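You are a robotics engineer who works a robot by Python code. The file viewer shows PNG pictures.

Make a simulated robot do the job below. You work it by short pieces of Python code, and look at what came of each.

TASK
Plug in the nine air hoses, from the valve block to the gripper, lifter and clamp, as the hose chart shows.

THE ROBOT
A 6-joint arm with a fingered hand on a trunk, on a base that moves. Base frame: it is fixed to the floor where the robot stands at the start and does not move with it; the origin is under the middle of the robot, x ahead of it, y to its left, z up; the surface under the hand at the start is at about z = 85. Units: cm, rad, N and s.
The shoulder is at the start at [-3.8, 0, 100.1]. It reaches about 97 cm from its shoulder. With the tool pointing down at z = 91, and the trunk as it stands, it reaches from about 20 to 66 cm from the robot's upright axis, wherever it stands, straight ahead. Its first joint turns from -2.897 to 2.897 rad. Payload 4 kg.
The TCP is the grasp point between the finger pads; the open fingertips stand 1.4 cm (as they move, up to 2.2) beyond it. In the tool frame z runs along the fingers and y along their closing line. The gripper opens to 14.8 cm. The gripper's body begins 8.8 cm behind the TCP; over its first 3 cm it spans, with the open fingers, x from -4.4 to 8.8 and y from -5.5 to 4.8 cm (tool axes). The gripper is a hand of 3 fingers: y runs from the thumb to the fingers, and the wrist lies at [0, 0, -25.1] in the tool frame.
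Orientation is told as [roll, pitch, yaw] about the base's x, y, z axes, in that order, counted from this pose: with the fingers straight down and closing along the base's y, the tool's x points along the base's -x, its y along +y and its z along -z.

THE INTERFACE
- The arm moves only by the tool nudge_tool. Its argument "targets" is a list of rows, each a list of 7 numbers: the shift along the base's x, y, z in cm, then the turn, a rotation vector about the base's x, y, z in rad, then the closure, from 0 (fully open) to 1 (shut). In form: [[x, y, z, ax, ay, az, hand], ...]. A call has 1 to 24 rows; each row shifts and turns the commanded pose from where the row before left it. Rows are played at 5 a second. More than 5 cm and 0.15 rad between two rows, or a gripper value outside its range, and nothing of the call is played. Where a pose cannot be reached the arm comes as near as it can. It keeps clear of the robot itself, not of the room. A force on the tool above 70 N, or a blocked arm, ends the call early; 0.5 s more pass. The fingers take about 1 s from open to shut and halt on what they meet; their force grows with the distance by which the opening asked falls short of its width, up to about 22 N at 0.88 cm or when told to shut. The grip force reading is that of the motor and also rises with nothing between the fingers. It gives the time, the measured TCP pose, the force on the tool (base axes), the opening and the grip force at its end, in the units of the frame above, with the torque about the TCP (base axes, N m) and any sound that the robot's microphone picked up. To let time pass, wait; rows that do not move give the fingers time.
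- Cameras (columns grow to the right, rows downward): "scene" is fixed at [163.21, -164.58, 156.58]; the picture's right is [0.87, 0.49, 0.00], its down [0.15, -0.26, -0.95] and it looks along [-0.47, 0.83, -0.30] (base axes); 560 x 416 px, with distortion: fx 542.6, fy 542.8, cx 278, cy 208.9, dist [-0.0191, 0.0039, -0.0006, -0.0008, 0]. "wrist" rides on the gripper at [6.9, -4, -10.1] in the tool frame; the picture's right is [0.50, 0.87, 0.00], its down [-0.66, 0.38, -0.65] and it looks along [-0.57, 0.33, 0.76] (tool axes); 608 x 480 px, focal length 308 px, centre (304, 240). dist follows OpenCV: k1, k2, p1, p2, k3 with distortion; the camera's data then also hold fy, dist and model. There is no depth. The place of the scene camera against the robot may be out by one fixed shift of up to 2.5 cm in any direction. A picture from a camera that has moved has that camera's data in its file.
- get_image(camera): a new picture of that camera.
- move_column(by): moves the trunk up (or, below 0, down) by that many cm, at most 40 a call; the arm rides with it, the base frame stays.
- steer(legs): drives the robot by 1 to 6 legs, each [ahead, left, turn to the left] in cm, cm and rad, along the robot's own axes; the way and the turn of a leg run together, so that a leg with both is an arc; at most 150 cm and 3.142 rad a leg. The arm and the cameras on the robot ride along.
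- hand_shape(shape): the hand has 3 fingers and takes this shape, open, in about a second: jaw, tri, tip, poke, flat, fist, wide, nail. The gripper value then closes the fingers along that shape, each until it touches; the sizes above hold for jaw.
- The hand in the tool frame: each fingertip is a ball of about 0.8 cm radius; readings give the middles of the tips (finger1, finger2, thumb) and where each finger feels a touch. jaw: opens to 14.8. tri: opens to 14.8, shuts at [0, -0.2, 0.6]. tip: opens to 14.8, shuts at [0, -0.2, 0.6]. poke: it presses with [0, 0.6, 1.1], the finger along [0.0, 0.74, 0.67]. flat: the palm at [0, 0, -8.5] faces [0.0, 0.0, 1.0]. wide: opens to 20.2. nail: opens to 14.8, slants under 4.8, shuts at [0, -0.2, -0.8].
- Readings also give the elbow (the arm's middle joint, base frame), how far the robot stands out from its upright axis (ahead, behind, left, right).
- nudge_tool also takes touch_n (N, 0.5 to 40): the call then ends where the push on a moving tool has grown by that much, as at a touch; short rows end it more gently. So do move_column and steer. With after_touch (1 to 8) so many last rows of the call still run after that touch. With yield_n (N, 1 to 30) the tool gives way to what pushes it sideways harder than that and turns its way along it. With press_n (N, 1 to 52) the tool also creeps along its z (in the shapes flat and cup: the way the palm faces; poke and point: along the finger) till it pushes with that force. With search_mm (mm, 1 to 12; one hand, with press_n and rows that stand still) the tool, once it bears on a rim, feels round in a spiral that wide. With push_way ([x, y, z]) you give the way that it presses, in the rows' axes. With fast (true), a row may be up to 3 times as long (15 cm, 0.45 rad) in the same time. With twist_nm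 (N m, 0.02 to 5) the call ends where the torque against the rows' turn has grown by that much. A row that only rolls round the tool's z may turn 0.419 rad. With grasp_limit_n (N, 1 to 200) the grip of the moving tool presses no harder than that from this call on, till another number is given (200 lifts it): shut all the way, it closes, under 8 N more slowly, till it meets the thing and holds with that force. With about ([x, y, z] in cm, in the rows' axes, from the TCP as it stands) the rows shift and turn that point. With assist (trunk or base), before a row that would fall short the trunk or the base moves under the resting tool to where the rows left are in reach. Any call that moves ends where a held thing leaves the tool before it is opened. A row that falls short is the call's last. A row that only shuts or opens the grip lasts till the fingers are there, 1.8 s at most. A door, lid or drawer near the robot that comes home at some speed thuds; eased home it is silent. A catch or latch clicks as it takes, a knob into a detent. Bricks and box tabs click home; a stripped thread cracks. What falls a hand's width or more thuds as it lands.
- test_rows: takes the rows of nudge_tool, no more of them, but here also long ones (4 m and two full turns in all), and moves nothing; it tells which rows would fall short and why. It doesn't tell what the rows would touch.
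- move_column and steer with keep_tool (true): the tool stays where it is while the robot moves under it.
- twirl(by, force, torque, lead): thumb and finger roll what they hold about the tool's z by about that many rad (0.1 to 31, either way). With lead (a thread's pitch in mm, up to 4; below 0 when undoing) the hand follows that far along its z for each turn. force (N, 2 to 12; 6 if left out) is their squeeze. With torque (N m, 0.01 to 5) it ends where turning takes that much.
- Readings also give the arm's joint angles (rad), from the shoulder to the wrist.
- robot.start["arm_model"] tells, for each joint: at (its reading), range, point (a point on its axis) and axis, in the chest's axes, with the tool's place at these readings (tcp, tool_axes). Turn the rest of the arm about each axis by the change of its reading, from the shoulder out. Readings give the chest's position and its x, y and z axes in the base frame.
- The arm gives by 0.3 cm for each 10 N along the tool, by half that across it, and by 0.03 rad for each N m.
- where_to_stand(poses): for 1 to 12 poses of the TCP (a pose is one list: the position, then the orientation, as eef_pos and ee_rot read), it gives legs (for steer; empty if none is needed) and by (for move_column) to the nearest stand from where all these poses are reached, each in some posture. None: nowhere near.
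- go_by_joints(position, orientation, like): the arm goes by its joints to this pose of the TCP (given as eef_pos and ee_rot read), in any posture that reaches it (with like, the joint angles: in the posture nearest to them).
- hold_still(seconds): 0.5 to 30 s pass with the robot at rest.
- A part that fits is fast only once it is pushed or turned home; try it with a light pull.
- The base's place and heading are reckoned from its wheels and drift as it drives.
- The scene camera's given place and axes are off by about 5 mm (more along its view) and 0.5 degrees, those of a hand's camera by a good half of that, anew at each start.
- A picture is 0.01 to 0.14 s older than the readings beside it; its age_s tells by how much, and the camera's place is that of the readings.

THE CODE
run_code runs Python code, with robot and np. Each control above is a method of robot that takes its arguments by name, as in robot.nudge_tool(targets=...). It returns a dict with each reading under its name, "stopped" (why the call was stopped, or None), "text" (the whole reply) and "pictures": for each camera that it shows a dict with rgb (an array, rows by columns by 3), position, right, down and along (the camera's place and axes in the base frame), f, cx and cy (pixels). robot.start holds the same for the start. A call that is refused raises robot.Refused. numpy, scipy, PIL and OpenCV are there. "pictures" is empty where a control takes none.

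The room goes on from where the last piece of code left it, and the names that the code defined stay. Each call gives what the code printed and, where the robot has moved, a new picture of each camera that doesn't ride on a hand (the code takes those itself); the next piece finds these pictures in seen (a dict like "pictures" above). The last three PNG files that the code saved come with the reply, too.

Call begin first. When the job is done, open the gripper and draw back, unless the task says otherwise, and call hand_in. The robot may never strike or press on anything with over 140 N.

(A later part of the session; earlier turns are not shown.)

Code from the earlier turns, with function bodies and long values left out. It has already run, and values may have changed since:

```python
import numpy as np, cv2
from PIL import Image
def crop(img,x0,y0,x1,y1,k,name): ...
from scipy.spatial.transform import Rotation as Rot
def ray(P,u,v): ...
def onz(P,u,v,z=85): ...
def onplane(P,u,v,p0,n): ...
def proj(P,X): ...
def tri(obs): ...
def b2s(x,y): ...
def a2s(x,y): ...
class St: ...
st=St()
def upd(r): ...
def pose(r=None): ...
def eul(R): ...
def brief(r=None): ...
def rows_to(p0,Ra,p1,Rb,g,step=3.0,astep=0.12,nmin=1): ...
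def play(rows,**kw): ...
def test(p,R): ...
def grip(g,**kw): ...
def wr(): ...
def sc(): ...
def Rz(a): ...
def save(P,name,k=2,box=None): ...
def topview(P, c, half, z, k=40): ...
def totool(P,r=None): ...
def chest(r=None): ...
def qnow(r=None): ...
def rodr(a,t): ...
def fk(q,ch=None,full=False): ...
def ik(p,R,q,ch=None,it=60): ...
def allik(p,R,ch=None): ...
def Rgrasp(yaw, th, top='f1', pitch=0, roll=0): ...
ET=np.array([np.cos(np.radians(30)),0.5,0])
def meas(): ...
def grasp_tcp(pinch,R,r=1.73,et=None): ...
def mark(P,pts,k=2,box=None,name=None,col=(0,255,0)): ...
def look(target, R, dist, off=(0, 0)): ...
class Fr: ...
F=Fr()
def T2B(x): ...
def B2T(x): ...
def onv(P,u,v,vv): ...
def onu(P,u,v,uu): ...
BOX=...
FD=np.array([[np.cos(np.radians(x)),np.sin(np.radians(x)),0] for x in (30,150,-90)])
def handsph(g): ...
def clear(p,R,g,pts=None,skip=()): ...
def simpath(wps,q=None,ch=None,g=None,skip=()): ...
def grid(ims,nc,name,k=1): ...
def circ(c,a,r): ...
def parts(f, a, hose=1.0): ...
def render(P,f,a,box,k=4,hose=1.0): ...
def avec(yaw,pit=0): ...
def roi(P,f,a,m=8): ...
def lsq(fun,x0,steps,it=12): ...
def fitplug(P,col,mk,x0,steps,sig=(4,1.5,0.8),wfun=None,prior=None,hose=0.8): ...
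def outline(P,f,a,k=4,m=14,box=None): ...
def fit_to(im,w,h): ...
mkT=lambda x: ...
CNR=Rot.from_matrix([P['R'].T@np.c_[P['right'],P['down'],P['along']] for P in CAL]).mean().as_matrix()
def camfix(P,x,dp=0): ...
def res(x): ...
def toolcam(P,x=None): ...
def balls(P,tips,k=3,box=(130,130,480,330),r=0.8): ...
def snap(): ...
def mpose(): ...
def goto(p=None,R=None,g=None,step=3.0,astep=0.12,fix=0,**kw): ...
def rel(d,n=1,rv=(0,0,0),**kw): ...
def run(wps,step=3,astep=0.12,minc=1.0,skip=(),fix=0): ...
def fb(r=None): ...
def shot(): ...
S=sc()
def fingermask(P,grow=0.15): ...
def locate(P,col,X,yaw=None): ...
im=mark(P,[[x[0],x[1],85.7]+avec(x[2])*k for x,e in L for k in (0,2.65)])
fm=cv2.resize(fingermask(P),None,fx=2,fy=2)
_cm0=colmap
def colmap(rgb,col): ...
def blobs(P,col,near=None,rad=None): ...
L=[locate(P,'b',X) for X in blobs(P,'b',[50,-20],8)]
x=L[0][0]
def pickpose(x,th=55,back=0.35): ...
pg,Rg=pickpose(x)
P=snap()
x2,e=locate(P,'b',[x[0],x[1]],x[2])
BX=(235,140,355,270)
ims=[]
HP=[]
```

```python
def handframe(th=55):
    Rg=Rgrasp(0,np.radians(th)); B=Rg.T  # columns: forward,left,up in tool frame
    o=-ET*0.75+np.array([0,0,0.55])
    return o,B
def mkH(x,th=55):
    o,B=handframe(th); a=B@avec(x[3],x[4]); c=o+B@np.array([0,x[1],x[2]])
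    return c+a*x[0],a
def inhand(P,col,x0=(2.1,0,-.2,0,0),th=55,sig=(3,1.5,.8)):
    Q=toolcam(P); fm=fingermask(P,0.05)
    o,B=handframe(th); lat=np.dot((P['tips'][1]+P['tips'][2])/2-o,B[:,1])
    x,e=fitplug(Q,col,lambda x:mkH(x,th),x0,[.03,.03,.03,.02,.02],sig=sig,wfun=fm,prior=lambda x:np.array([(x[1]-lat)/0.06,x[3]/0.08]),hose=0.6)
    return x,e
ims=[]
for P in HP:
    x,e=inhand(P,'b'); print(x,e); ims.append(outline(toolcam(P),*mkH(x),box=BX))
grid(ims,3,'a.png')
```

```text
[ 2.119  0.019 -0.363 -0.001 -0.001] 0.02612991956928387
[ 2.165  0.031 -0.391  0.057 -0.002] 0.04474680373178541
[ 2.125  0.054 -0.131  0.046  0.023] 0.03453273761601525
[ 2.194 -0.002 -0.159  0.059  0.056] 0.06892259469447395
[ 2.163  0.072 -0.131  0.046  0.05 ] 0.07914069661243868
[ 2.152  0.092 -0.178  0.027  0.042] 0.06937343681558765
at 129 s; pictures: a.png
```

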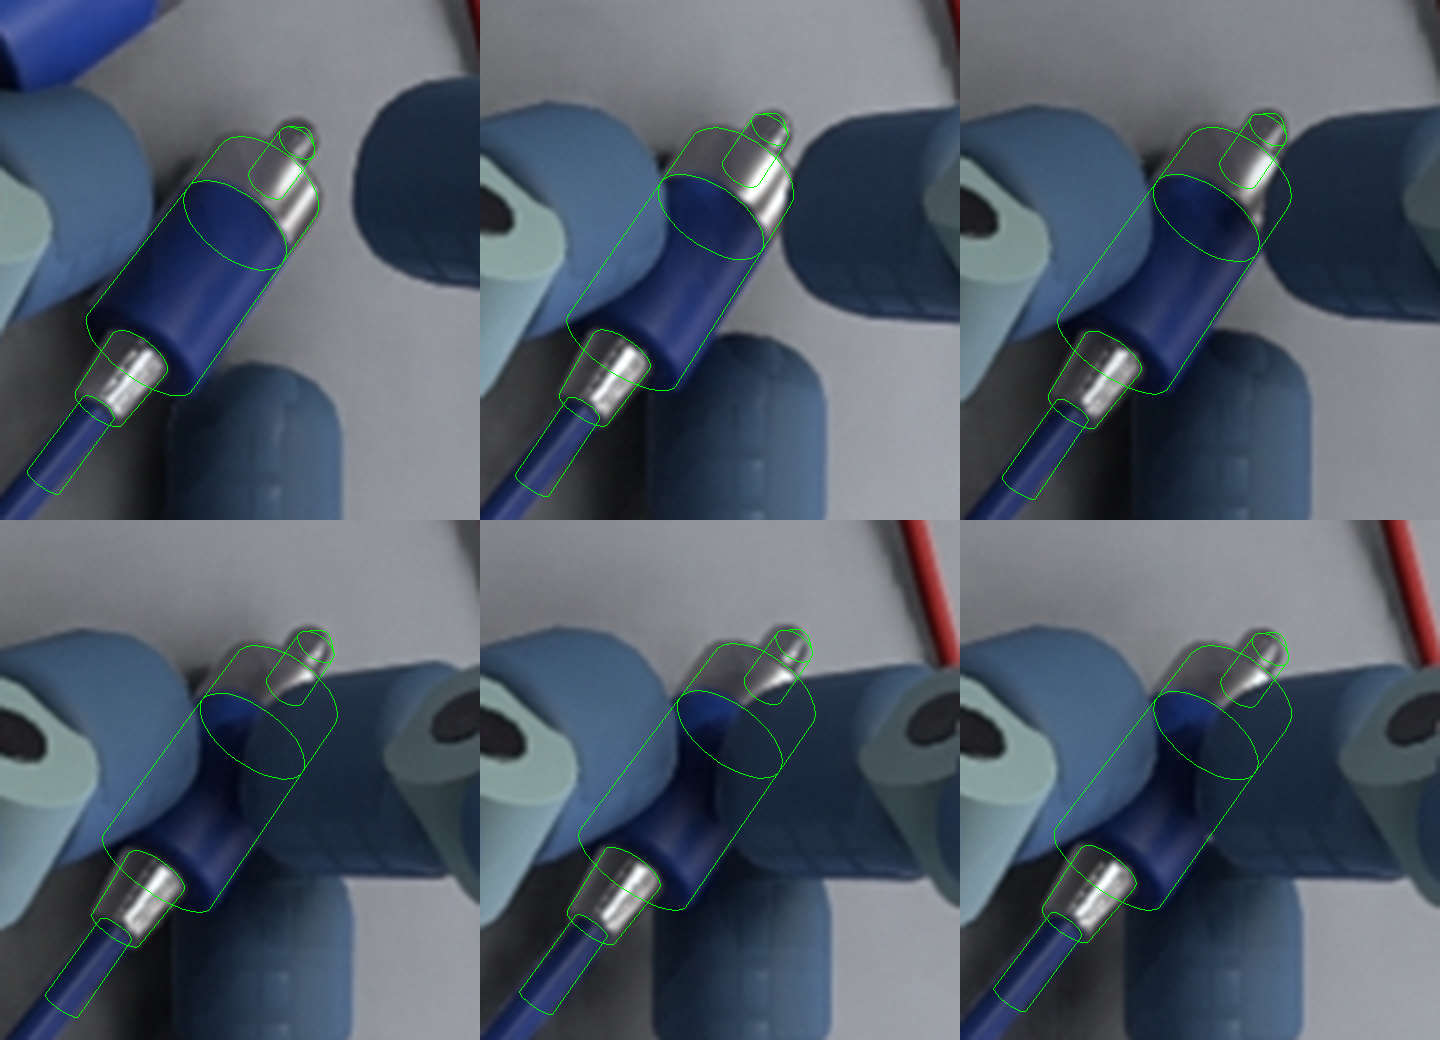

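```python
ims=[];HP=[]
def shot(col='b',x0=(2.1,0,-.2,0,0)):
    P=snap(); HP.append(P); fb(); x,e=inhand(P,col,x0); print('   inhand',x,round(e,3)); ims.append(outline(toolcam(P),*mkH(x),box=BX)); return x
rel([0,0,-0.4],2)
for lim in (8,10,12,15):
    r=rel([0,0,0],10,grasp_limit_n=lim); 
    if r['stopped']: fb(); break
    shot()
grid(ims,3,'a.png')
```

```text
r [0.439 1.413 1.55 ] z [-0.03  0.46  0.68] w 1.53 gf 8.2 F [0.0, 0.1, -1.3] touch [[-0.05, -0.06, 0.73], [-0.87, 0.19, 0.56], [-0.23, -1.01, 0.66]] [] None
   inhand [ 2.207  0.079 -0.368  0.071 -0.049] 0.163
r [0.294 1.413 1.55 ] z [0.12 0.46 0.68] w 1.43 gf 9.9 F [0.1, -0.7, -0.1] touch [[-0.09, -0.06, 0.81], [-0.97, 0.22, 0.59], [-0.26, -1.18, 0.57]] [] None
   inhand [ 2.264  0.044 -0.475  0.087 -0.057] 0.131
r [0.224 1.271 1.55 ] z [-0.04  0.46  0.68] w 1.39 gf 12.3 F [-0.8, -0.3, 0.1] touch [[-0.07, -0.25, 0.65], [-0.99, 0.11, 0.63], [-0.35, -1.2, 0.78]] [] None
   inhand [ 2.201  0.126 -0.484  0.076 -0.095] 0.204
r [0.23  1.271 1.541] z [0.07 0.46 0.53] w 1.42 gf 15.1 F [0.0, -0.1, -0.6] touch [[-0.18, -0.17, 0.74], [-0.95, 0.03, 0.51], [-0.36, -1.14, 0.6]] [] None
   inhand [ 2.114  0.122 -0.373  0.02  -0.101] 0.177
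at 138 s; pictures: scene, a.png
```

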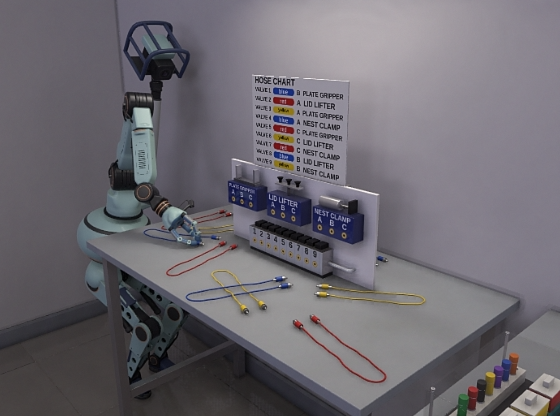

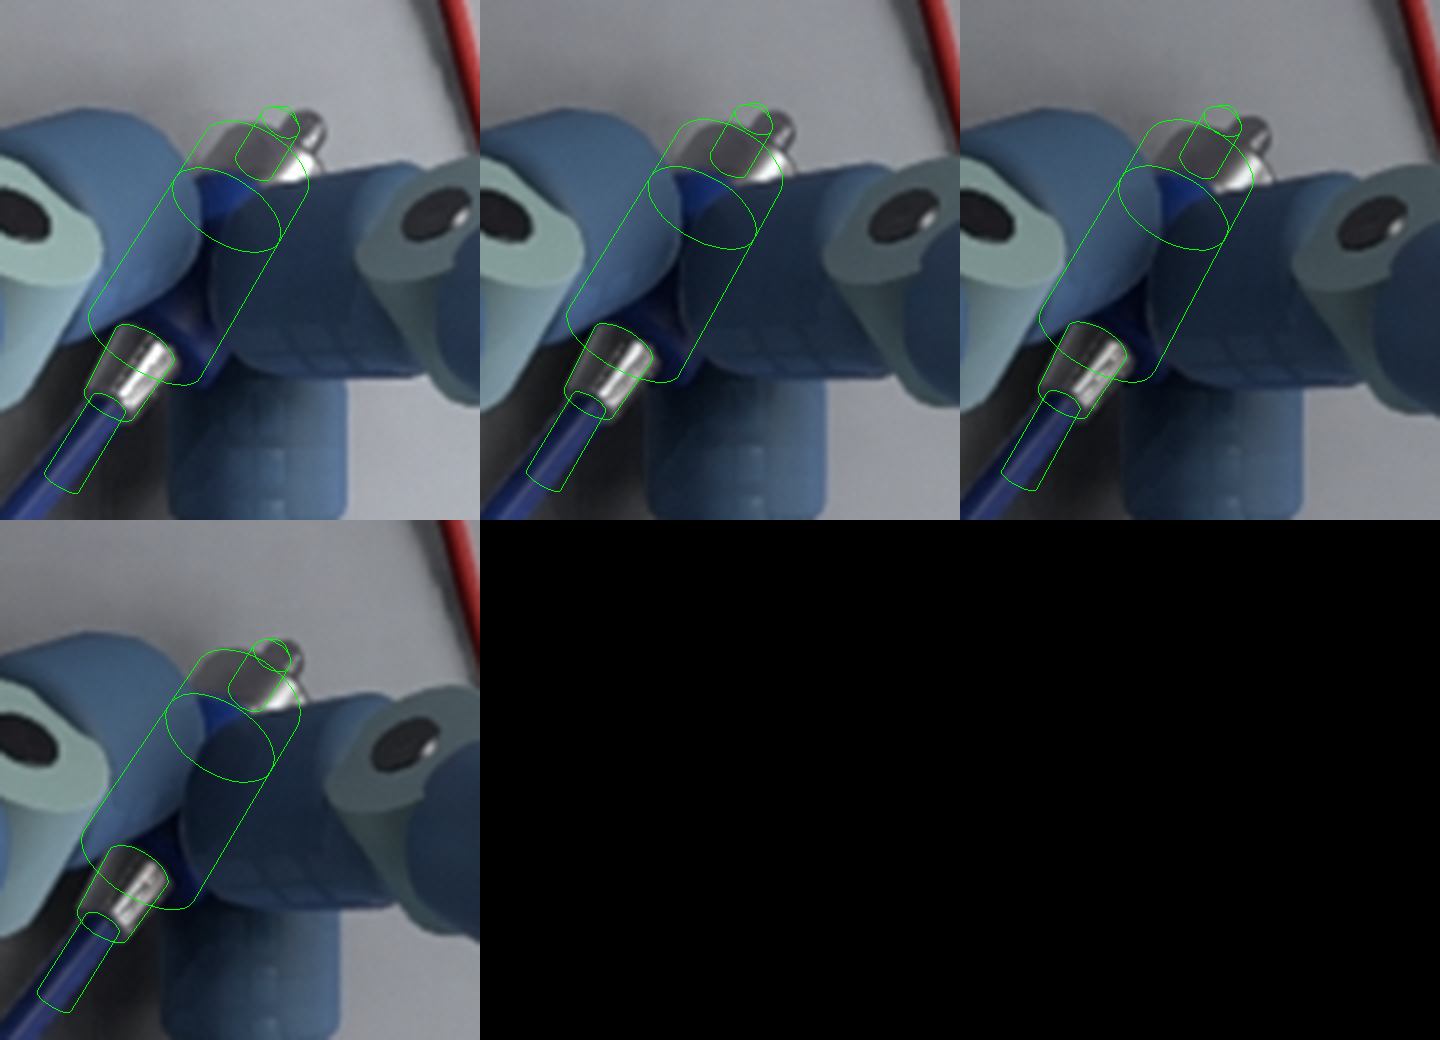

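```python
r=rel([0,0,-0.9],6,touch_n=2,grasp_limit_n=6); fb()
grip(0.8); rel([-1,0,6],3); grip(0.3); rel([-3,0,4],3); brief()
def RT(yawT,th,**k): return Rgrasp(np.radians(yawT)+np.arctan2(F.R[1,0],F.R[0,0]),np.radians(th),**k)
print(B2T(pose()[0]))
for pT,R in [([42,24,104],RT(20,70)),([45,24,104],RT(35,70)),([45,24,108],RT(35,60))]:
    print(simpath([(T2B([40,0,102]),RT(10,55)),(T2B(pT),R)],g=0), R@CNR[:,2]@F.R)
```

```text
r [0.515 1.292 1.541] z [0.15 0.53 0.53] w 1.47 gf 6.6 F [0.2, -0.2, -0.3] touch [None, [-1.06, 0.17, 0.64], [-0.36, -1.09, 0.72]] [] stopped in row 6: the force on the tool changed by as much as was asked; the commanded pose now lies on the row's line, as far along as the tool got
t 144.1 p [44.56, -20.05, 96.96] rot [0.62, 0.792, -2.288] F [0.1, 0.0, 0.6] w 10.28 gf 0.0 | None []
[48.512 -5.85  96.96 ]
{'q': array([-0.36, -0.16,  2.45,  3.69,  0.64, -2.51]), 'maxstep': 0.18, 'margin': -0.83, 'err': 0.0, 'min5': 0.29, 'cl': (5.32, 'tip0', 'panel')} [ 0.757 -0.327 -0.566]
{'q': array([-0.08, -0.11,  2.38,  2.75,  0.57, -1.85]), 'maxstep': 0.08, 'margin': 0.02, 'err': 0.0, 'min5': 0.36, 'cl': (3.34, 'tip1', 'panel')} [ 0.815 -0.12  -0.566]
{'q': array([-0.1 , -0.22,  2.22,  2.05,  0.19, -1.13]), 'maxstep': 0.06, 'margin': 0.02, 'err': 0.0, 'min5': 0.19, 'cl': (3.52, 'tip0', 'panel')} [ 0.727 -0.182 -0.662]
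at 144 s; pictures: scene
```

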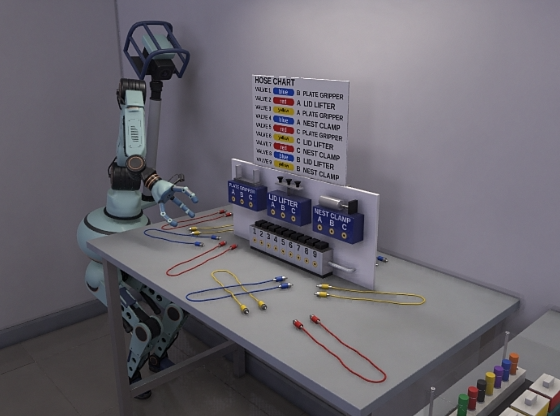

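```python
wps=[(T2B([42,-6,100]),RT(10,10)),(T2B([40,-4,100]),RT(70,0)),(T2B([40,0,100]),RT(0,0,top='f2')),(T2B([40,24,102]),RT(0,15,top='f2'))]
print(run(wps)); grip(0)
Pb=snap(); mark(Pb,[],name='a.png')
for c in 'ryb': print(c,[(B2T([*locate(Pb,c,X)[0][:2],85.7])) for X in blobs(Pb,c)])
```

```text
{'q': array([-0.34,  0.02,  1.76, -0.26,  0.98, -0.3 ]), 'maxstep': 0.18, 'margin': 0.3, 'err': 0.01, 'min5': 0.55, 'cl': (4.2, 'j1', 'panel')}
r [array([58.827,  1.43 , 85.7  ]), array([63.878,  2.502, 85.7  ])]
y [array([38.132,  3.67 , 85.7  ]), array([42.473,  1.63 , 85.7  ])]
b [array([51.334,  3.874, 85.7  ])]
at 153 s; pictures: scene, a.png
```

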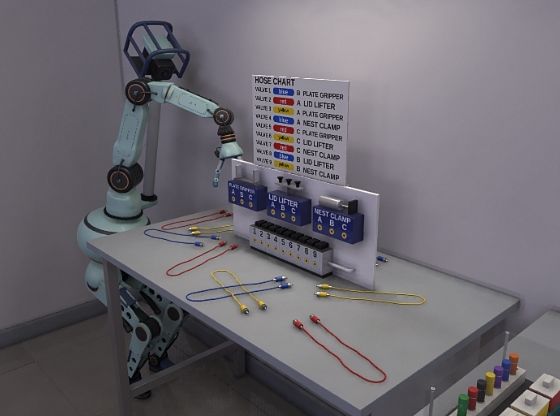

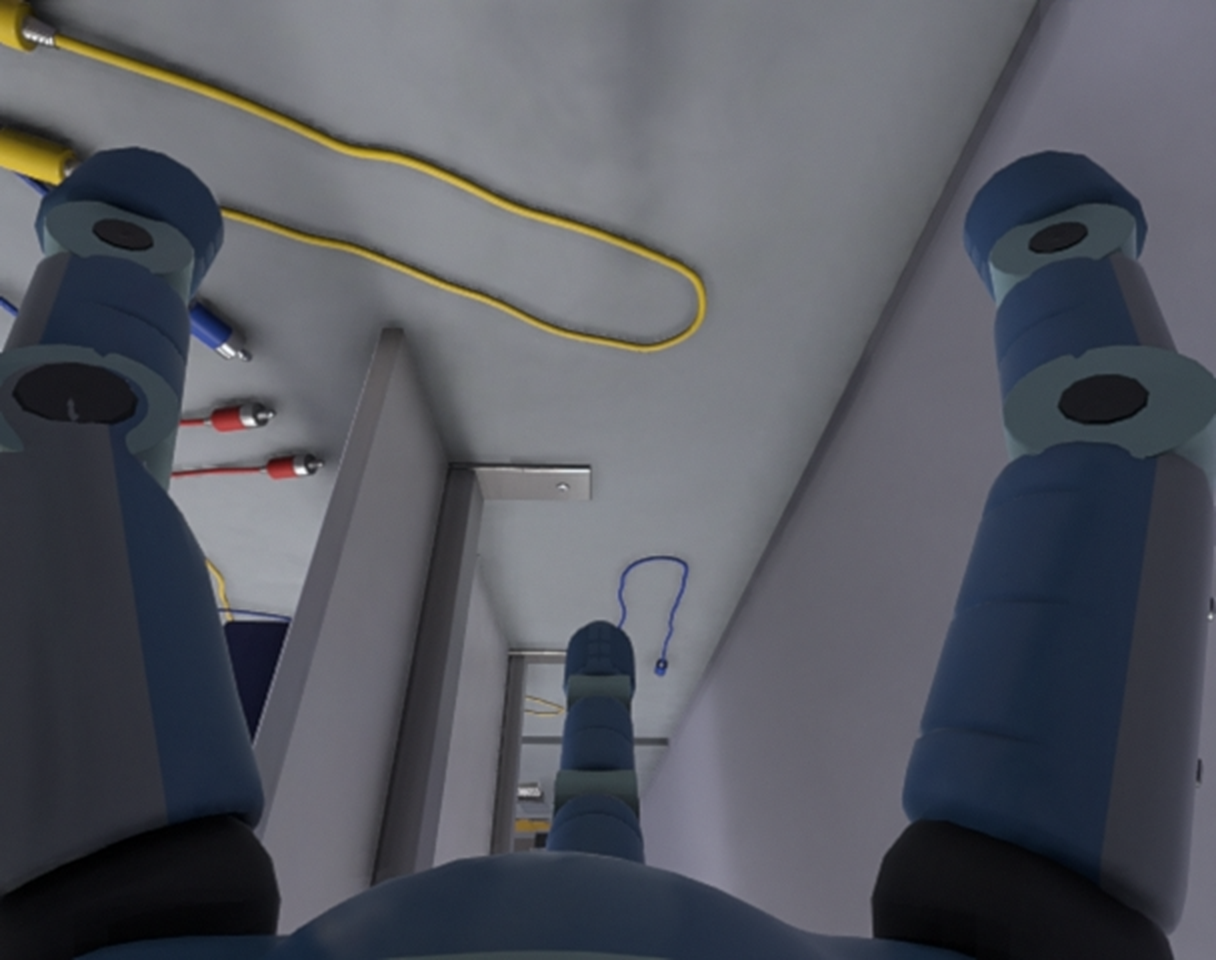

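```python
def tb(P,u,v,z=85,k=2): return B2T(onz(P,(u+.5)/k-.5,(v+.5)/k-.5,z))
for n,p in dict(loop=(660,557),l1=(624,575),l2=(686,570),l3=(621,620),l4=(668,640),plug=(661,668),foot0=(450,465),foot1=(590,466),foot2=(591,499),post=(476,474),foot3=(510,652),edge1=(1030,10),edge2=(830,420),edge3=(700,680),wall1=(1050,10),wall2=(845,420),pan0=(384,328),pan1=(403,328),yl=(703,300)).items(): print(n,tb(Pb,*p,85.1))
for th in (45,55,60):
  for yw in (10,20):
    R=RT(yw,th); p=T2B([77,28,86.5])
    print(th,yw,[(q.round(2),clear(p,R,.8,fk(q,None,True)[2],('table',))) for q in allik(p,R)])
print(robot.where_to_stand(poses=[list(T2B([77,28,86.5]))+list(eul(RT(10,50)))])['text'])
```

```text
loop [77.917 28.848 85.1  ]
l1 [81.556 25.812 85.1  ]
l2 [80.435 31.395 85.1  ]
l3 [92.569 25.798 85.1  ]
l4 [98.588 31.344 85.1  ]
plug [108.918  31.341  85.1  ]
foot0 [64.387 13.348 85.1  ]
foot1 [64.385 22.99  85.1  ]
foot2 [68.609 22.989 85.1  ]
post [65.45  14.956 85.1  ]
foot3 [103.076  12.633  85.1  ]
edge1 [37.968 38.213 85.1  ]
edge2 [59.292 38.002 85.1  ]
edge3 [114.036  37.033  85.1  ]
wall1 [37.962 38.882 85.1  ]
wall2 [59.281 38.933 85.1  ]
pan0 [52.116 12.418 85.1  ]
pan1 [52.105 13.415 85.1  ]
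yl [50.128 28.872 85.1  ]
45 10 [(array([-0.09,  0.89,  0.88,  2.73, -0.43, -1.58]), (2.74, 'arm', 'panel')), (array([-0.09,  0.89,  0.88, -0.41,  0.43,  1.57]), (2.74, 'arm', 'panel'))]
45 20 [(array([-0.04,  0.88,  0.91, -0.01,  0.37,  1.05]), (0.2, 'arm', 'panel'))]
55 10 [(array([-0.1 ,  0.84,  1.09,  1.88, -0.21, -0.72]), (2.59, 'arm', 'panel')), (array([-0.1 ,  0.84,  1.09, -1.26,  0.21,  2.42]), (2.6, 'arm', 'panel'))]
55 20 [(array([-0.04,  0.83,  1.11, -0.05,  0.04,  1.09]), (-0.51, 'arm', 'panel'))]
60 10 [(array([-0.1 ,  0.84,  1.16,  1.17, -0.23, -0.01]), (2.7, 'arm', 'panel'))]
60 20 [(array([-0.04,  0.82,  1.19,  0.01, -0.11,  1.03]), (-0.58, 'arm', 'panel'))]
legs: [[7.5, 0.0, 0.0]]
by: 0.0
at 153 s; pictures: scene
```

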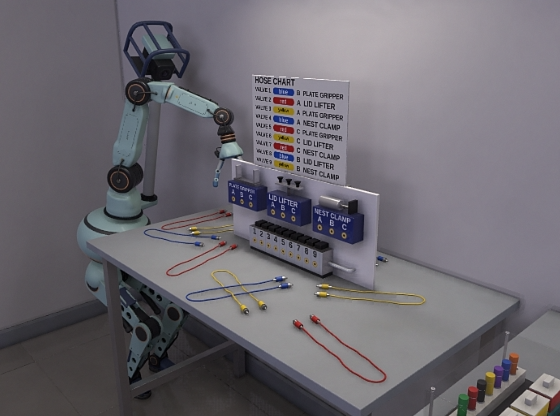

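```python
BOX.update(post=([63.8,13,85],[69,16.2,145]),post2=([100,13,85],[105.5,16.2,145]),wall=([-100,38.4,0],[300,60,250]),panel=([51.6,11.7,85],[118,13.6,114.7]))
BL=np.array([b[0] for b in BOX.values()],float); BH=np.array([b[1] for b in BOX.values()],float); BN=list(BOX)
grip(0.93)
R1=RT(8,42)
wps=[(T2B([38,24,100]),RT(75,5)),(T2B([42,26,98]),RT(10,10)),(T2B([52,28.5,95]),R1),(T2B([72,28.5,92]),R1),(T2B([79.5,28.5,90]),R1)]
print(simpath(wps)); print(simpath(wps+[(T2B([80,28.5,86.5]),R1)],skip=('table',)))
p0,Ra=mpose(); rows=[]
for p,R in wps+[(T2B([80,28.5,86.5]),R1)]:
    rows.append(list(map(float,np.r_[p-p0,Rot.from_matrix(R@Ra.T).as_rotvec(),st.g]))); p0,Ra=p,R
print(robot.test_rows(targets=rows)['text'])
```

```text
{'q': array([-0.09,  1.11,  0.3 , -0.25,  0.83,  1.39]), 'maxstep': 0.27, 'margin': 0.26, 'err': 0.01, 'min5': 0.39, 'cl': (1.06, 'cam', 'wall')}
{'q': array([-0.09,  1.24,  0.13, -0.23,  0.86,  1.38]), 'maxstep': 0.27, 'margin': 0.1, 'err': 0.06, 'min5': 0.39, 'cl': (1.06, 'cam', 'wall')}
every row is in reach
fingertips at the last pose, as now bent (base frame): [[86.2, 3.2, 86.9], [84.7, 2.4, 85.7], [85.0, 4.7, 85.6]]
at 157 s; pictures: scene
```

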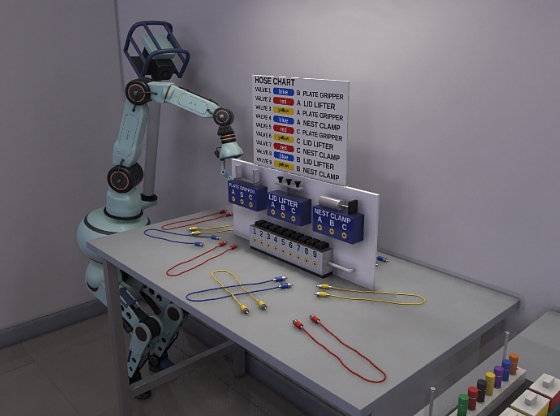

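```python
for yw in (4,8,12):
  R1=RT(yw,44,top='th')
  wps=[(T2B([38,26,100]),RT(-55,5,top='f2')),(T2B([42,28,98]),RT(10,10,top='th')),(T2B([52,28.5,95]),R1),(T2B([72,28.5,92]),R1),(T2B([79.5,28.5,90]),R1)]
  print(simpath(wps)); print(simpath(wps+[(T2B([80,28.5,86.5]),R1)],skip=('table',)))
```

```text
{'q': array([-0.11,  1.06,  0.42, -0.37,  0.76,  3.65]), 'maxstep': 0.2, 'margin': -1.74, 'err': 0.01, 'min5': 0.43, 'cl': (1.07, 'cam', 'wall')}
{'q': array([-0.11,  1.14,  0.37, -0.37,  0.73,  3.66]), 'maxstep': 0.2, 'margin': -1.74, 'err': 0.01, 'min5': 0.43, 'cl': (1.07, 'cam', 'wall')}
{'q': array([-0.09,  1.02,  0.5 , -0.3 ,  0.69,  3.55]), 'maxstep': 0.22, 'margin': -1.7, 'err': 0.01, 'min5': 0.36, 'cl': (1.07, 'cam', 'wall')}
{'q': array([-0.09,  1.09,  0.46, -0.31,  0.66,  3.56]), 'maxstep': 0.22, 'margin': -1.7, 'err': 0.01, 'min5': 0.36, 'cl': (1.07, 'cam', 'wall')}
{'q': array([-0.07,  1.  ,  0.54, -0.21,  0.65,  3.42]), 'maxstep': 0.25, 'margin': -1.64, 'err': 0.01, 'min5': 0.3, 'cl': (1.07, 'cam', 'wall')}
{'q': array([-0.07,  1.07,  0.51, -0.22,  0.61,  3.43]), 'maxstep': 0.25, 'margin': -1.64, 'err': 0.01, 'min5': 0.3, 'cl': (0.85, 'arm', 'panel')}
at 157 s; pictures: none, as the robot has not moved
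```

```python
R1=RT(6,44,top='th')
wps=[(T2B([38,26,100]),RT(60,5,top='f2')),(T2B([42,28,98]),RT(-10,10,top='th')),(T2B([50,28.5,95]),RT(-3,35,top='th')),(T2B([62,28.5,94]),R1),(T2B([73,28.5,92]),R1)]
print(simpath(wps)); print(simpath(wps+[(T2B([80,28.5,86.5]),R1)],skip=('table',)))
print(run(wps,step=2,minc=1.4)); brief(); print(qnow(),st.r['chest position'])
P=snap(); mark(P,[T2B([78,28.8,85.2]),T2B([80,28.8,85.2])],name='a.png')
```

```text
{'q': array([-0.14,  0.72,  1.05, -0.55,  0.5 , -2.42]), 'maxstep': 0.11, 'margin': 0.59, 'err': 0.01, 'min5': 0.4, 'cl': (2.38, 'cam', 'post')}
{'q': array([-0.1 ,  1.11,  0.43, -0.34,  0.69, -2.67]), 'maxstep': 0.18, 'margin': 0.33, 'err': 0.01, 'min5': 0.4, 'cl': (2.02, 'arm', 'panel')}
{'q': array([-0.14,  0.72,  1.05, -0.55,  0.5 , -2.42]), 'maxstep': 0.11, 'margin': 0.59, 'err': 0.01, 'min5': 0.4, 'cl': (2.38, 'cam', 'post')}
t 165.5 p [78.27, 5.28, 92.09] rot [-0.763, 0.001, 1.373] F [0.1, 0.0, 0.3] w 0.91 gf 0.0 | None []
[-0.141  0.728  1.035 -0.538  0.504 -2.436] [-6.7, 0.02, 100.76]
at 165 s; pictures: scene, a.png
```

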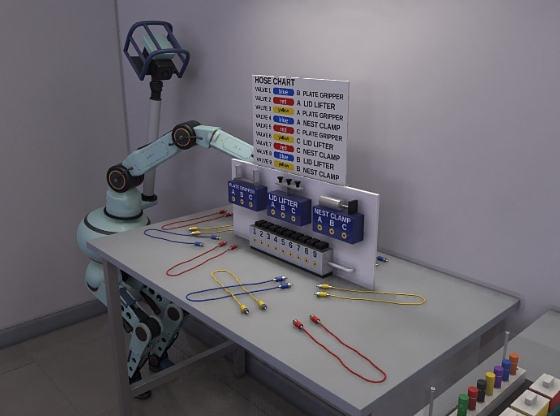

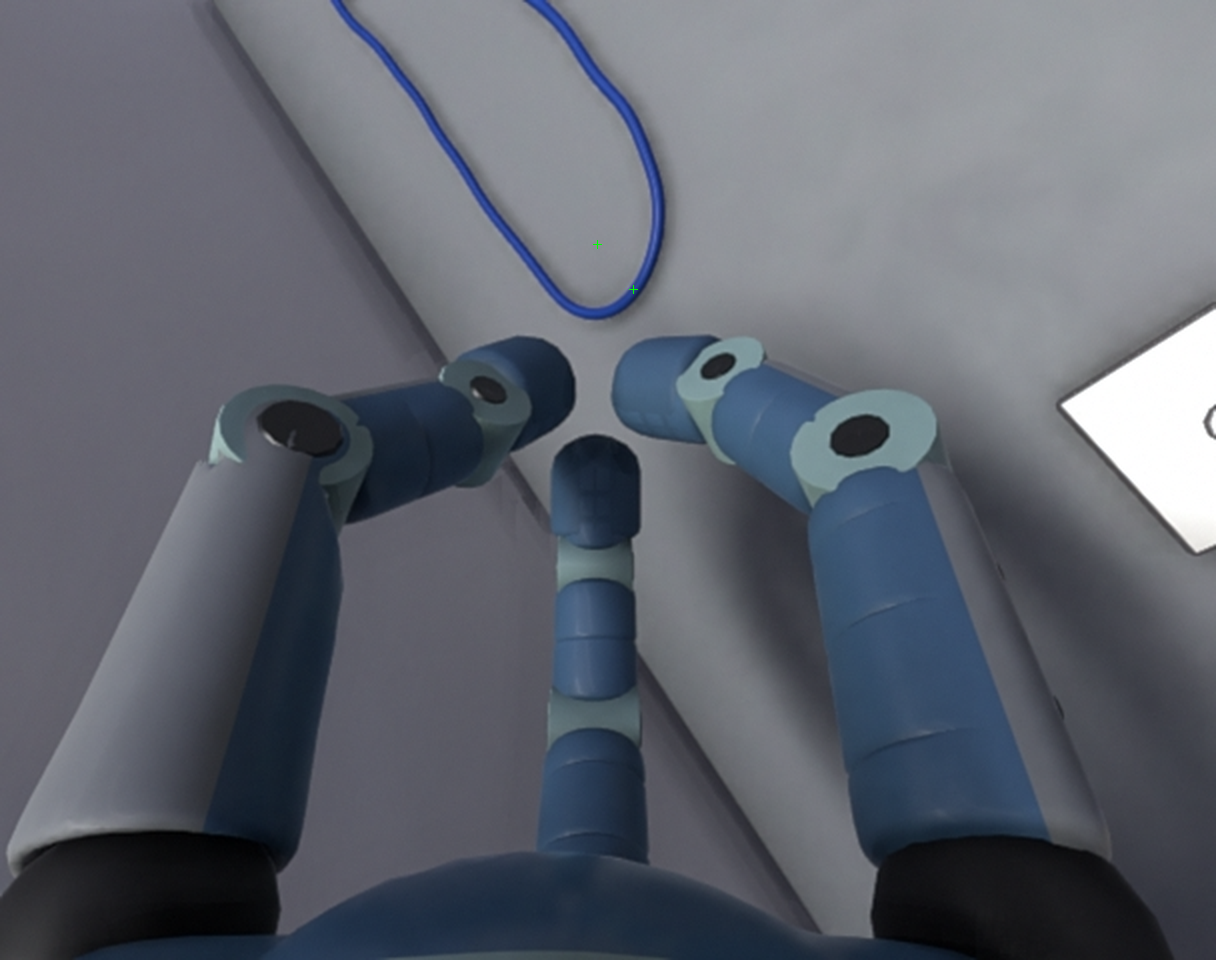

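```python
for p in [(560,290),(595,315),(630,295),(655,250),(657,190),(500,222)]: print(tb(P,*p,85.2))
grip(0.97,grasp_limit_n=3)
run([(T2B([80.2,29.2,88.5]),R1)],step=1.5,minc=1.2)
r=rel([0,0,-2.6],10,touch_n=2); fb(); print(B2T(mpose()[0]))
ims=[mark(snap(),[],1)]
for i in range(3):
    r=rel(F.R@[-2,0,0],4); fb(); ims.append(mark(snap(),[],1))
grid(ims,2,'a.png')
```

```text
[80.183 30.918 85.2  ]
[78.526 30.428 85.2  ]
[77.964 28.999 85.2  ]
[78.236 27.449 85.2  ]
[79.394 26.253 85.2  ]
[83.85  31.201 85.2  ]
r [0.775 0.769 0.95 ] z [0.42 0.4  0.43] w 0.71 gf 2.9 F [0.0, 0.4, 2.0] touch None [] stopped in row 10: the force on the tool changed by as much as was asked; the commanded pose now lies on the row's line, as far along as the tool got
[80.01  29.149 86.374]
r [0.775 0.769 0.95 ] z [0.42 0.4  0.43] w 0.71 gf 3.0 F [1.1, -0.8, 2.4] touch None [] None
r [0.775 0.769 0.95 ] z [0.42 0.4  0.43] w 0.71 gf 2.5 F [0.9, 0.0, 2.0] touch None [] None
r [0.775 0.769 0.95 ] z [0.42 0.4  0.43] w 0.71 gf 3.8 F [1.0, 0.4, 2.1] touch None [] None
at 174 s; pictures: scene, a.png
```

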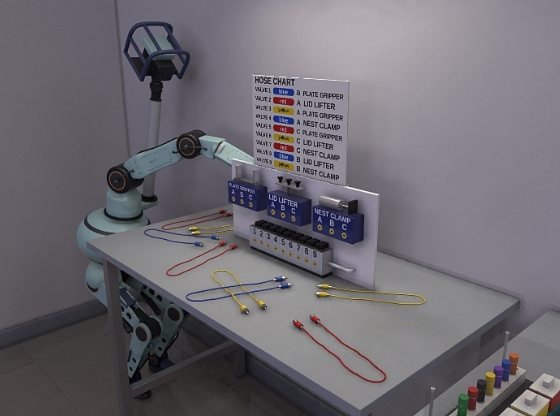

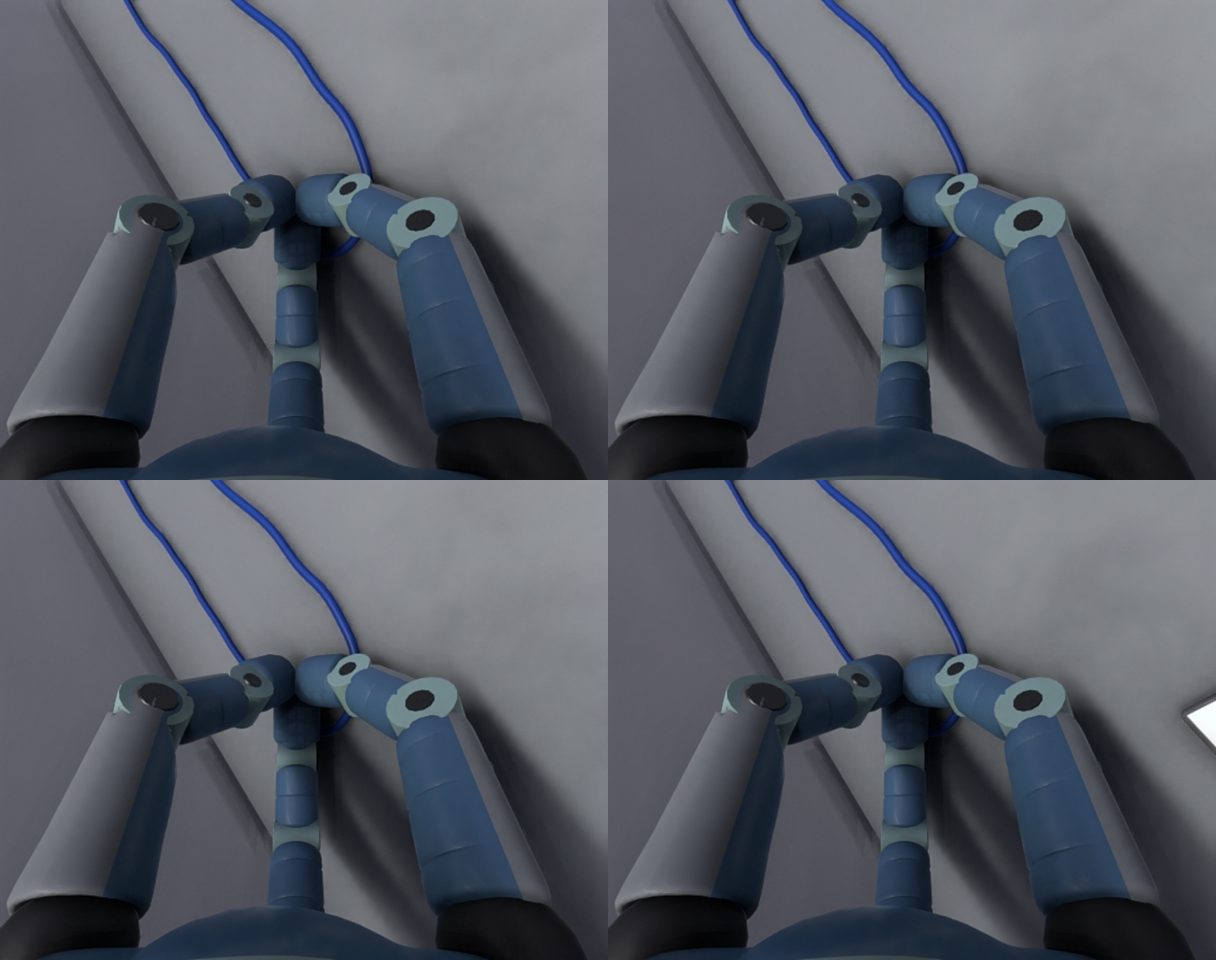

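```python
print(simpath([(T2B([53.3,30.5,86.35]),R1)],skip=('table',)))
ims=[]
for i in range(4):
    r=rel(F.R@[-5.15,0.3,0],8); fb(); ims.append(mark(snap(),[],1))
    if r['stopped'] or abs(r['force'][2])>10: break
print(B2T(mpose()[0]))
grid(ims,2,'a.png')
```

```text
{'q': array([-0.36,  0.42,  1.84, -1.6 ,  0.42, -1.18]), 'maxstep': 0.1, 'margin': 0.72, 'err': 0.0, 'min5': 0.35, 'cl': (3.18, 'cam', 'post')}
r [0.775 0.769 1.051] z [0.42 0.4  0.51] w 0.71 gf 3.6 F [-0.1, 0.5, -0.1] touch None [] None
r [0.775 0.769 1.051] z [0.42 0.4  0.51] w 0.71 gf 3.4 F [1.1, 0.1, 2.1] touch None [] None
r [0.775 0.769 1.051] z [0.42 0.4  0.51] w 0.71 gf 3.6 F [1.4, 0.0, 1.8] touch None [] None
r [0.775 0.769 1.051] z [0.42 0.4  0.51] w 0.71 gf 3.0 F [0.5, -0.6, 2.2] touch None [] None
[53.448 30.558 86.305]
at 183 s; pictures: scene, a.png
```

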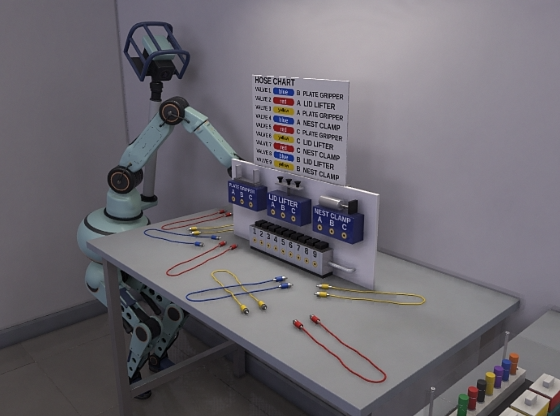

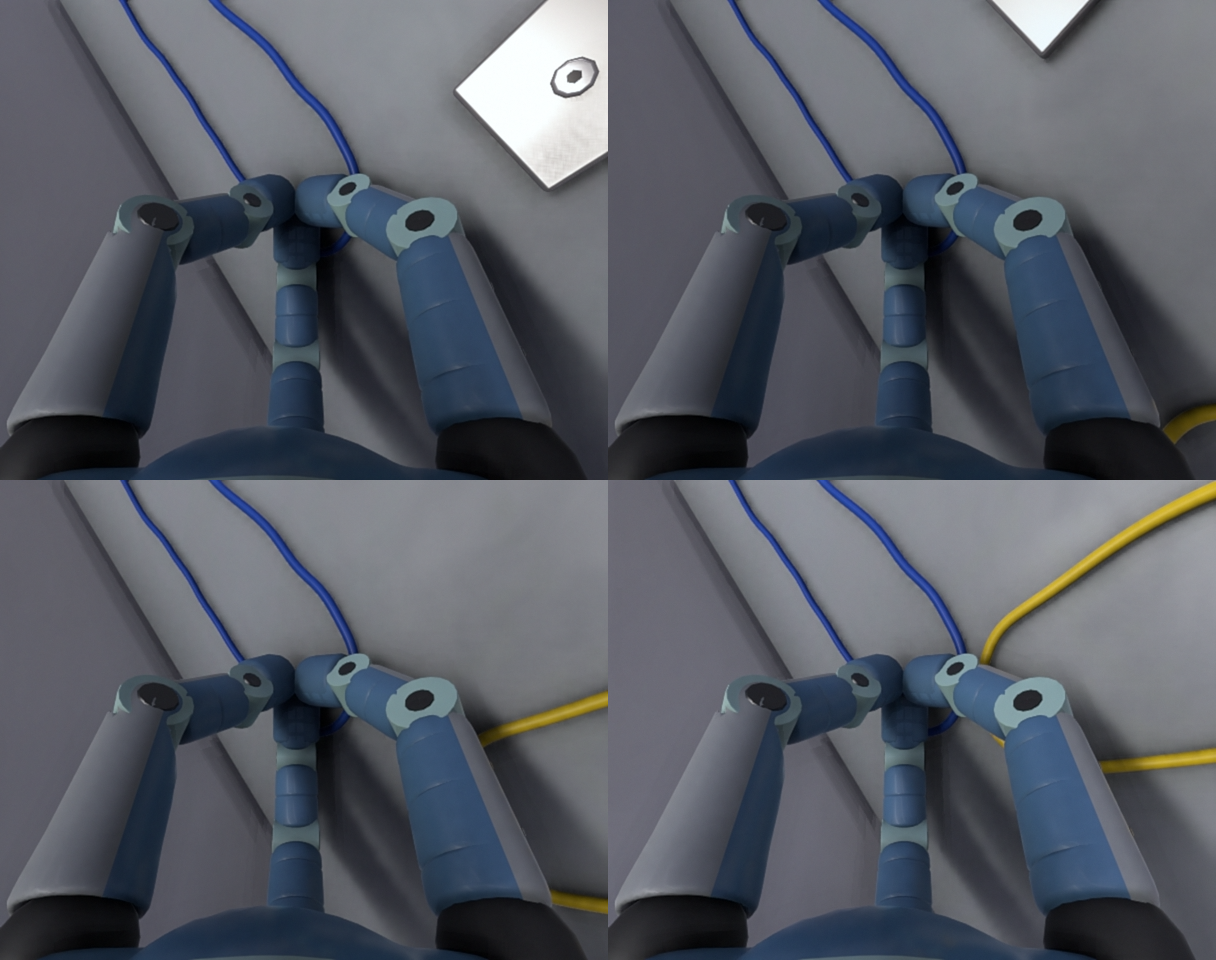

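```python
rel([0,0,6],3)
R2=RT(4,55,top='th')
run([(T2B([72,28.5,94]),R2)],step=2); grip(0.55)
P=snap(); L=[locate(P,'b',X) for X in blobs(P,'b')]
def show(L):
    for x,e in L: print('T',B2T([x[0],x[1],85.7])[:2].round(2),'yawT',round(float(np.degrees((x[2]-np.arctan2(F.R[1,0],F.R[0,0])+np.pi)%(2*np.pi)-np.pi)),1),'e',round(e,3))
show(L); mark(P,[[x[0],x[1],85.7]+avec(x[2])*k for x,e in L for k in (0,2.65)],name='a.png')
```

```text
T [80.81 26.92] yawT -2.4 e 0.035
T [79.92 31.95] yawT -1.7 e 0.032
at 187 s; pictures: scene, a.png
```

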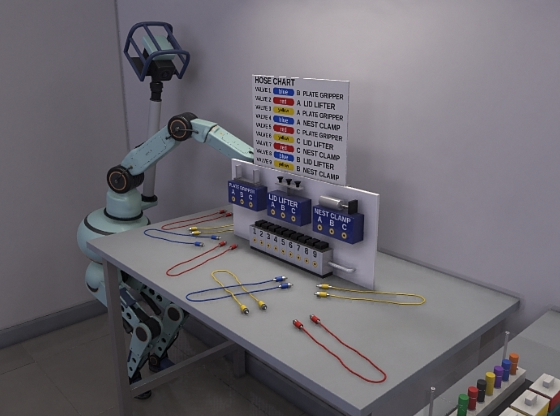

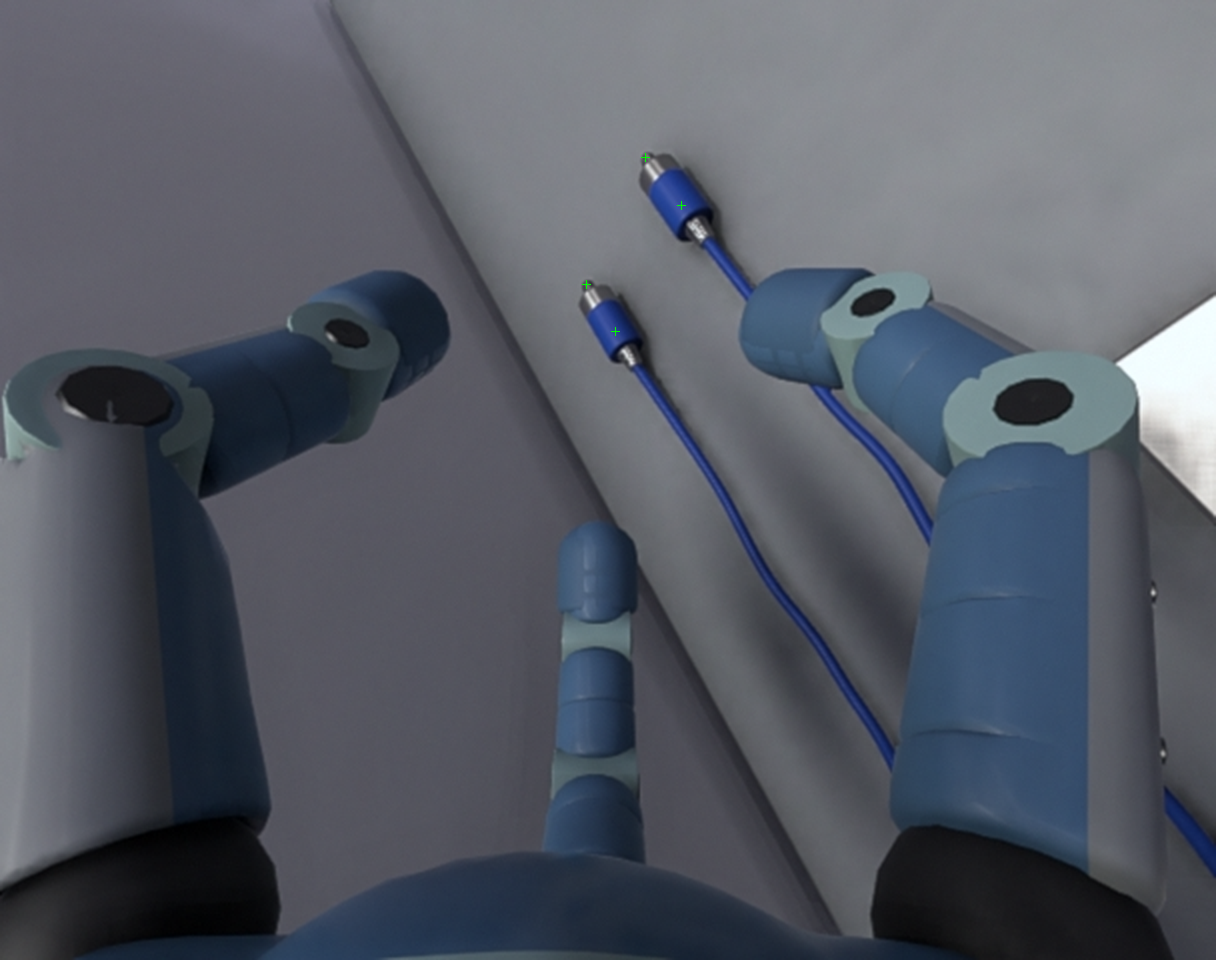

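```python
grip(0.9)
run([(T2B([60,28.5,95]),RT(4,45,top='th')),(T2B([48,28,97]),RT(-3,30,top='th')),(T2B([40,26,100]),RT(-10,5,top='th'))],step=2.5,minc=1.4)
def ortho(Ps,u0,u1,v0,v1,k=12,z=85.25,name=None,gridstep=10):
    us=u0+(np.arange(int((u1-u0)*k))+.5)/k; vs=v1-(np.arange(int((v1-v0)*k))+.5)/k
    U,V=np.meshgrid(us,vs); X=T2B(np.c_[U.ravel(),V.ravel(),np.full(U.size,z)])
    out=np.zeros(U.shape+(3,),np.uint8); best=np.zeros(U.shape)
    for P in Ps:
        Q={k_:v for k_,v in P.items() if k_!='dist'}
        uv=proj(Q,X).reshape(U.shape+(2,)).astype(np.float32); D=X-P['position']; dist=np.linalg.norm(D,axis=1); front=(D@P['along']>1)
        fm=fingermask(P,0.25) if 'tips' in P else np.ones(P['rgb'].shape[:2],np.float32)
        w=cv2.remap(fm,uv[...,0],uv[...,1],cv2.INTER_NEAREST,borderValue=0)*(front*(-D[:,2])/dist**2.0).reshape(U.shape)
        im=cv2.remap(P['rgb'],uv[...,0],uv[...,1],cv2.INTER_CUBIC); m=w>best; out[m]=im[m]; best[m]=w[m]
    for u in range(int(np.ceil(u0/gridstep))*gridstep,int(u1)+1,gridstep):
        x=int((u-u0)*k); out[::4,min(x,out.shape[1]-1)]=(0,255,0); cv2.putText(out,str(u),(x+2,12),0,0.45,(255,255,255),1)
    for v in range(int(np.ceil(v0/gridstep))*gridstep,int(v1)+1,gridstep):
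        y=int((v1-v)*k); out[min(y,out.shape[0]-1),::4]=(0,255,0); cv2.putText(out,str(v),(2,y-2),0,0.45,(255,255,255),1)
    if name: Image.fromarray(out).save(name)
    return out
run([(T2B([38,22,106]),RT(60,0,top='f2')),(T2B([38,18,110]),RT(0,0,top='f2'))]); grip(0)
Ps=[]
for pT in ([36,18,110],[36,-2,110],[36,-20,110]):
    run([(T2B(pT),RT(0,-15,top='f2'))]); Ps.append(snap())
ortho(Ps,15,85,-38,42,name='a.png');
```

```text
at 204 s; pictures: scene, a.png
```

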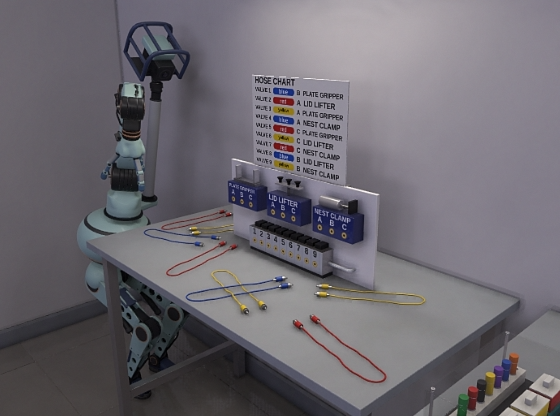

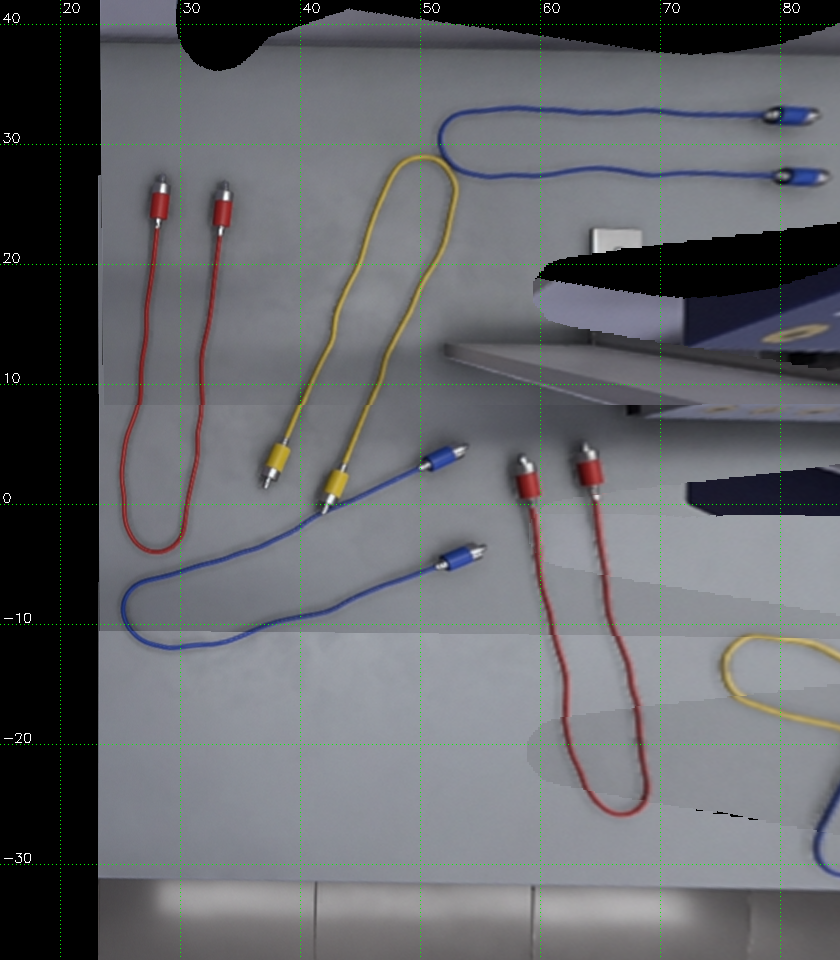

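```python
BOX['table']=([21,-32,80],[150,38.5,85])
BL=np.array([b[0] for b in BOX.values()],float); BH=np.array([b[1] for b in BOX.values()],float)
grip(0.97,grasp_limit_n=3)
R3=RT(8,28,top='th')
wps=[(T2B([36,10,106]),RT(0,0,top='f2')),(T2B([38,24,102]),RT(60,5,top='f2')),(T2B([42,28,98]),RT(-5,15,top='th')),(T2B([54.6,30.8,89]),R3)]
print(simpath(wps+[(T2B([54.6,30.8,86.5]),R3),(T2B([52,32,86.5]),R3),(T2B([30,32,86.5]),R3)],skip=('table',)))
run(wps,step=2.5)
r=rel([0,0,-3],12,touch_n=2); fb(); print(B2T(mpose()[0]))
ims=[mark(snap(),[],1)]
for d in ([-2,1.2,0],[-8,0,0],[-13,0,0]):
    r=rel(F.R@d,int(abs(d[0])*1.4)); fb(); ims.append(mark(snap(),[],1))
    if r['stopped'] or abs(r['force'][2])>10: break
print(B2T(mpose()[0]))
grid(ims,2,'a.png')
```

```text
{'q': array([-0.7 ,  0.15,  2.2 , -1.08,  0.55, -1.38]), 'maxstep': 0.06, 'margin': 0.33, 'err': 0.01, 'min5': 0.48, 'cl': (1.79, 'kn1', 'wall')}
r [1.019 0.952 1.   ] z [0.56 0.65 0.61] w 0.41 gf 0.1 F [0.6, -0.3, 0.1] touch None [] stopped in row 12: the force on the tool changed by as much as was asked; the commanded pose now lies on the row's line, as far along as the tool got
[54.522 30.695 86.602]
r [1.019 0.952 1.   ] z [0.56 0.65 0.61] w 0.41 gf 0.0 F [-0.5, 0.1, 0.1] touch None [] None
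r [1.019 0.951 1.   ] z [0.56 0.47 0.61] w 0.47 gf 0.1 F [1.9, 0.3, 3.4] touch None [] None
r [1.019 0.954 1.   ] z [0.56 0.63 0.61] w 0.38 gf 0.0 F [1.4, -0.9, 2.9] touch None [] None
[31.571 32.007 86.632]
at 227 s; pictures: scene, a.png
```

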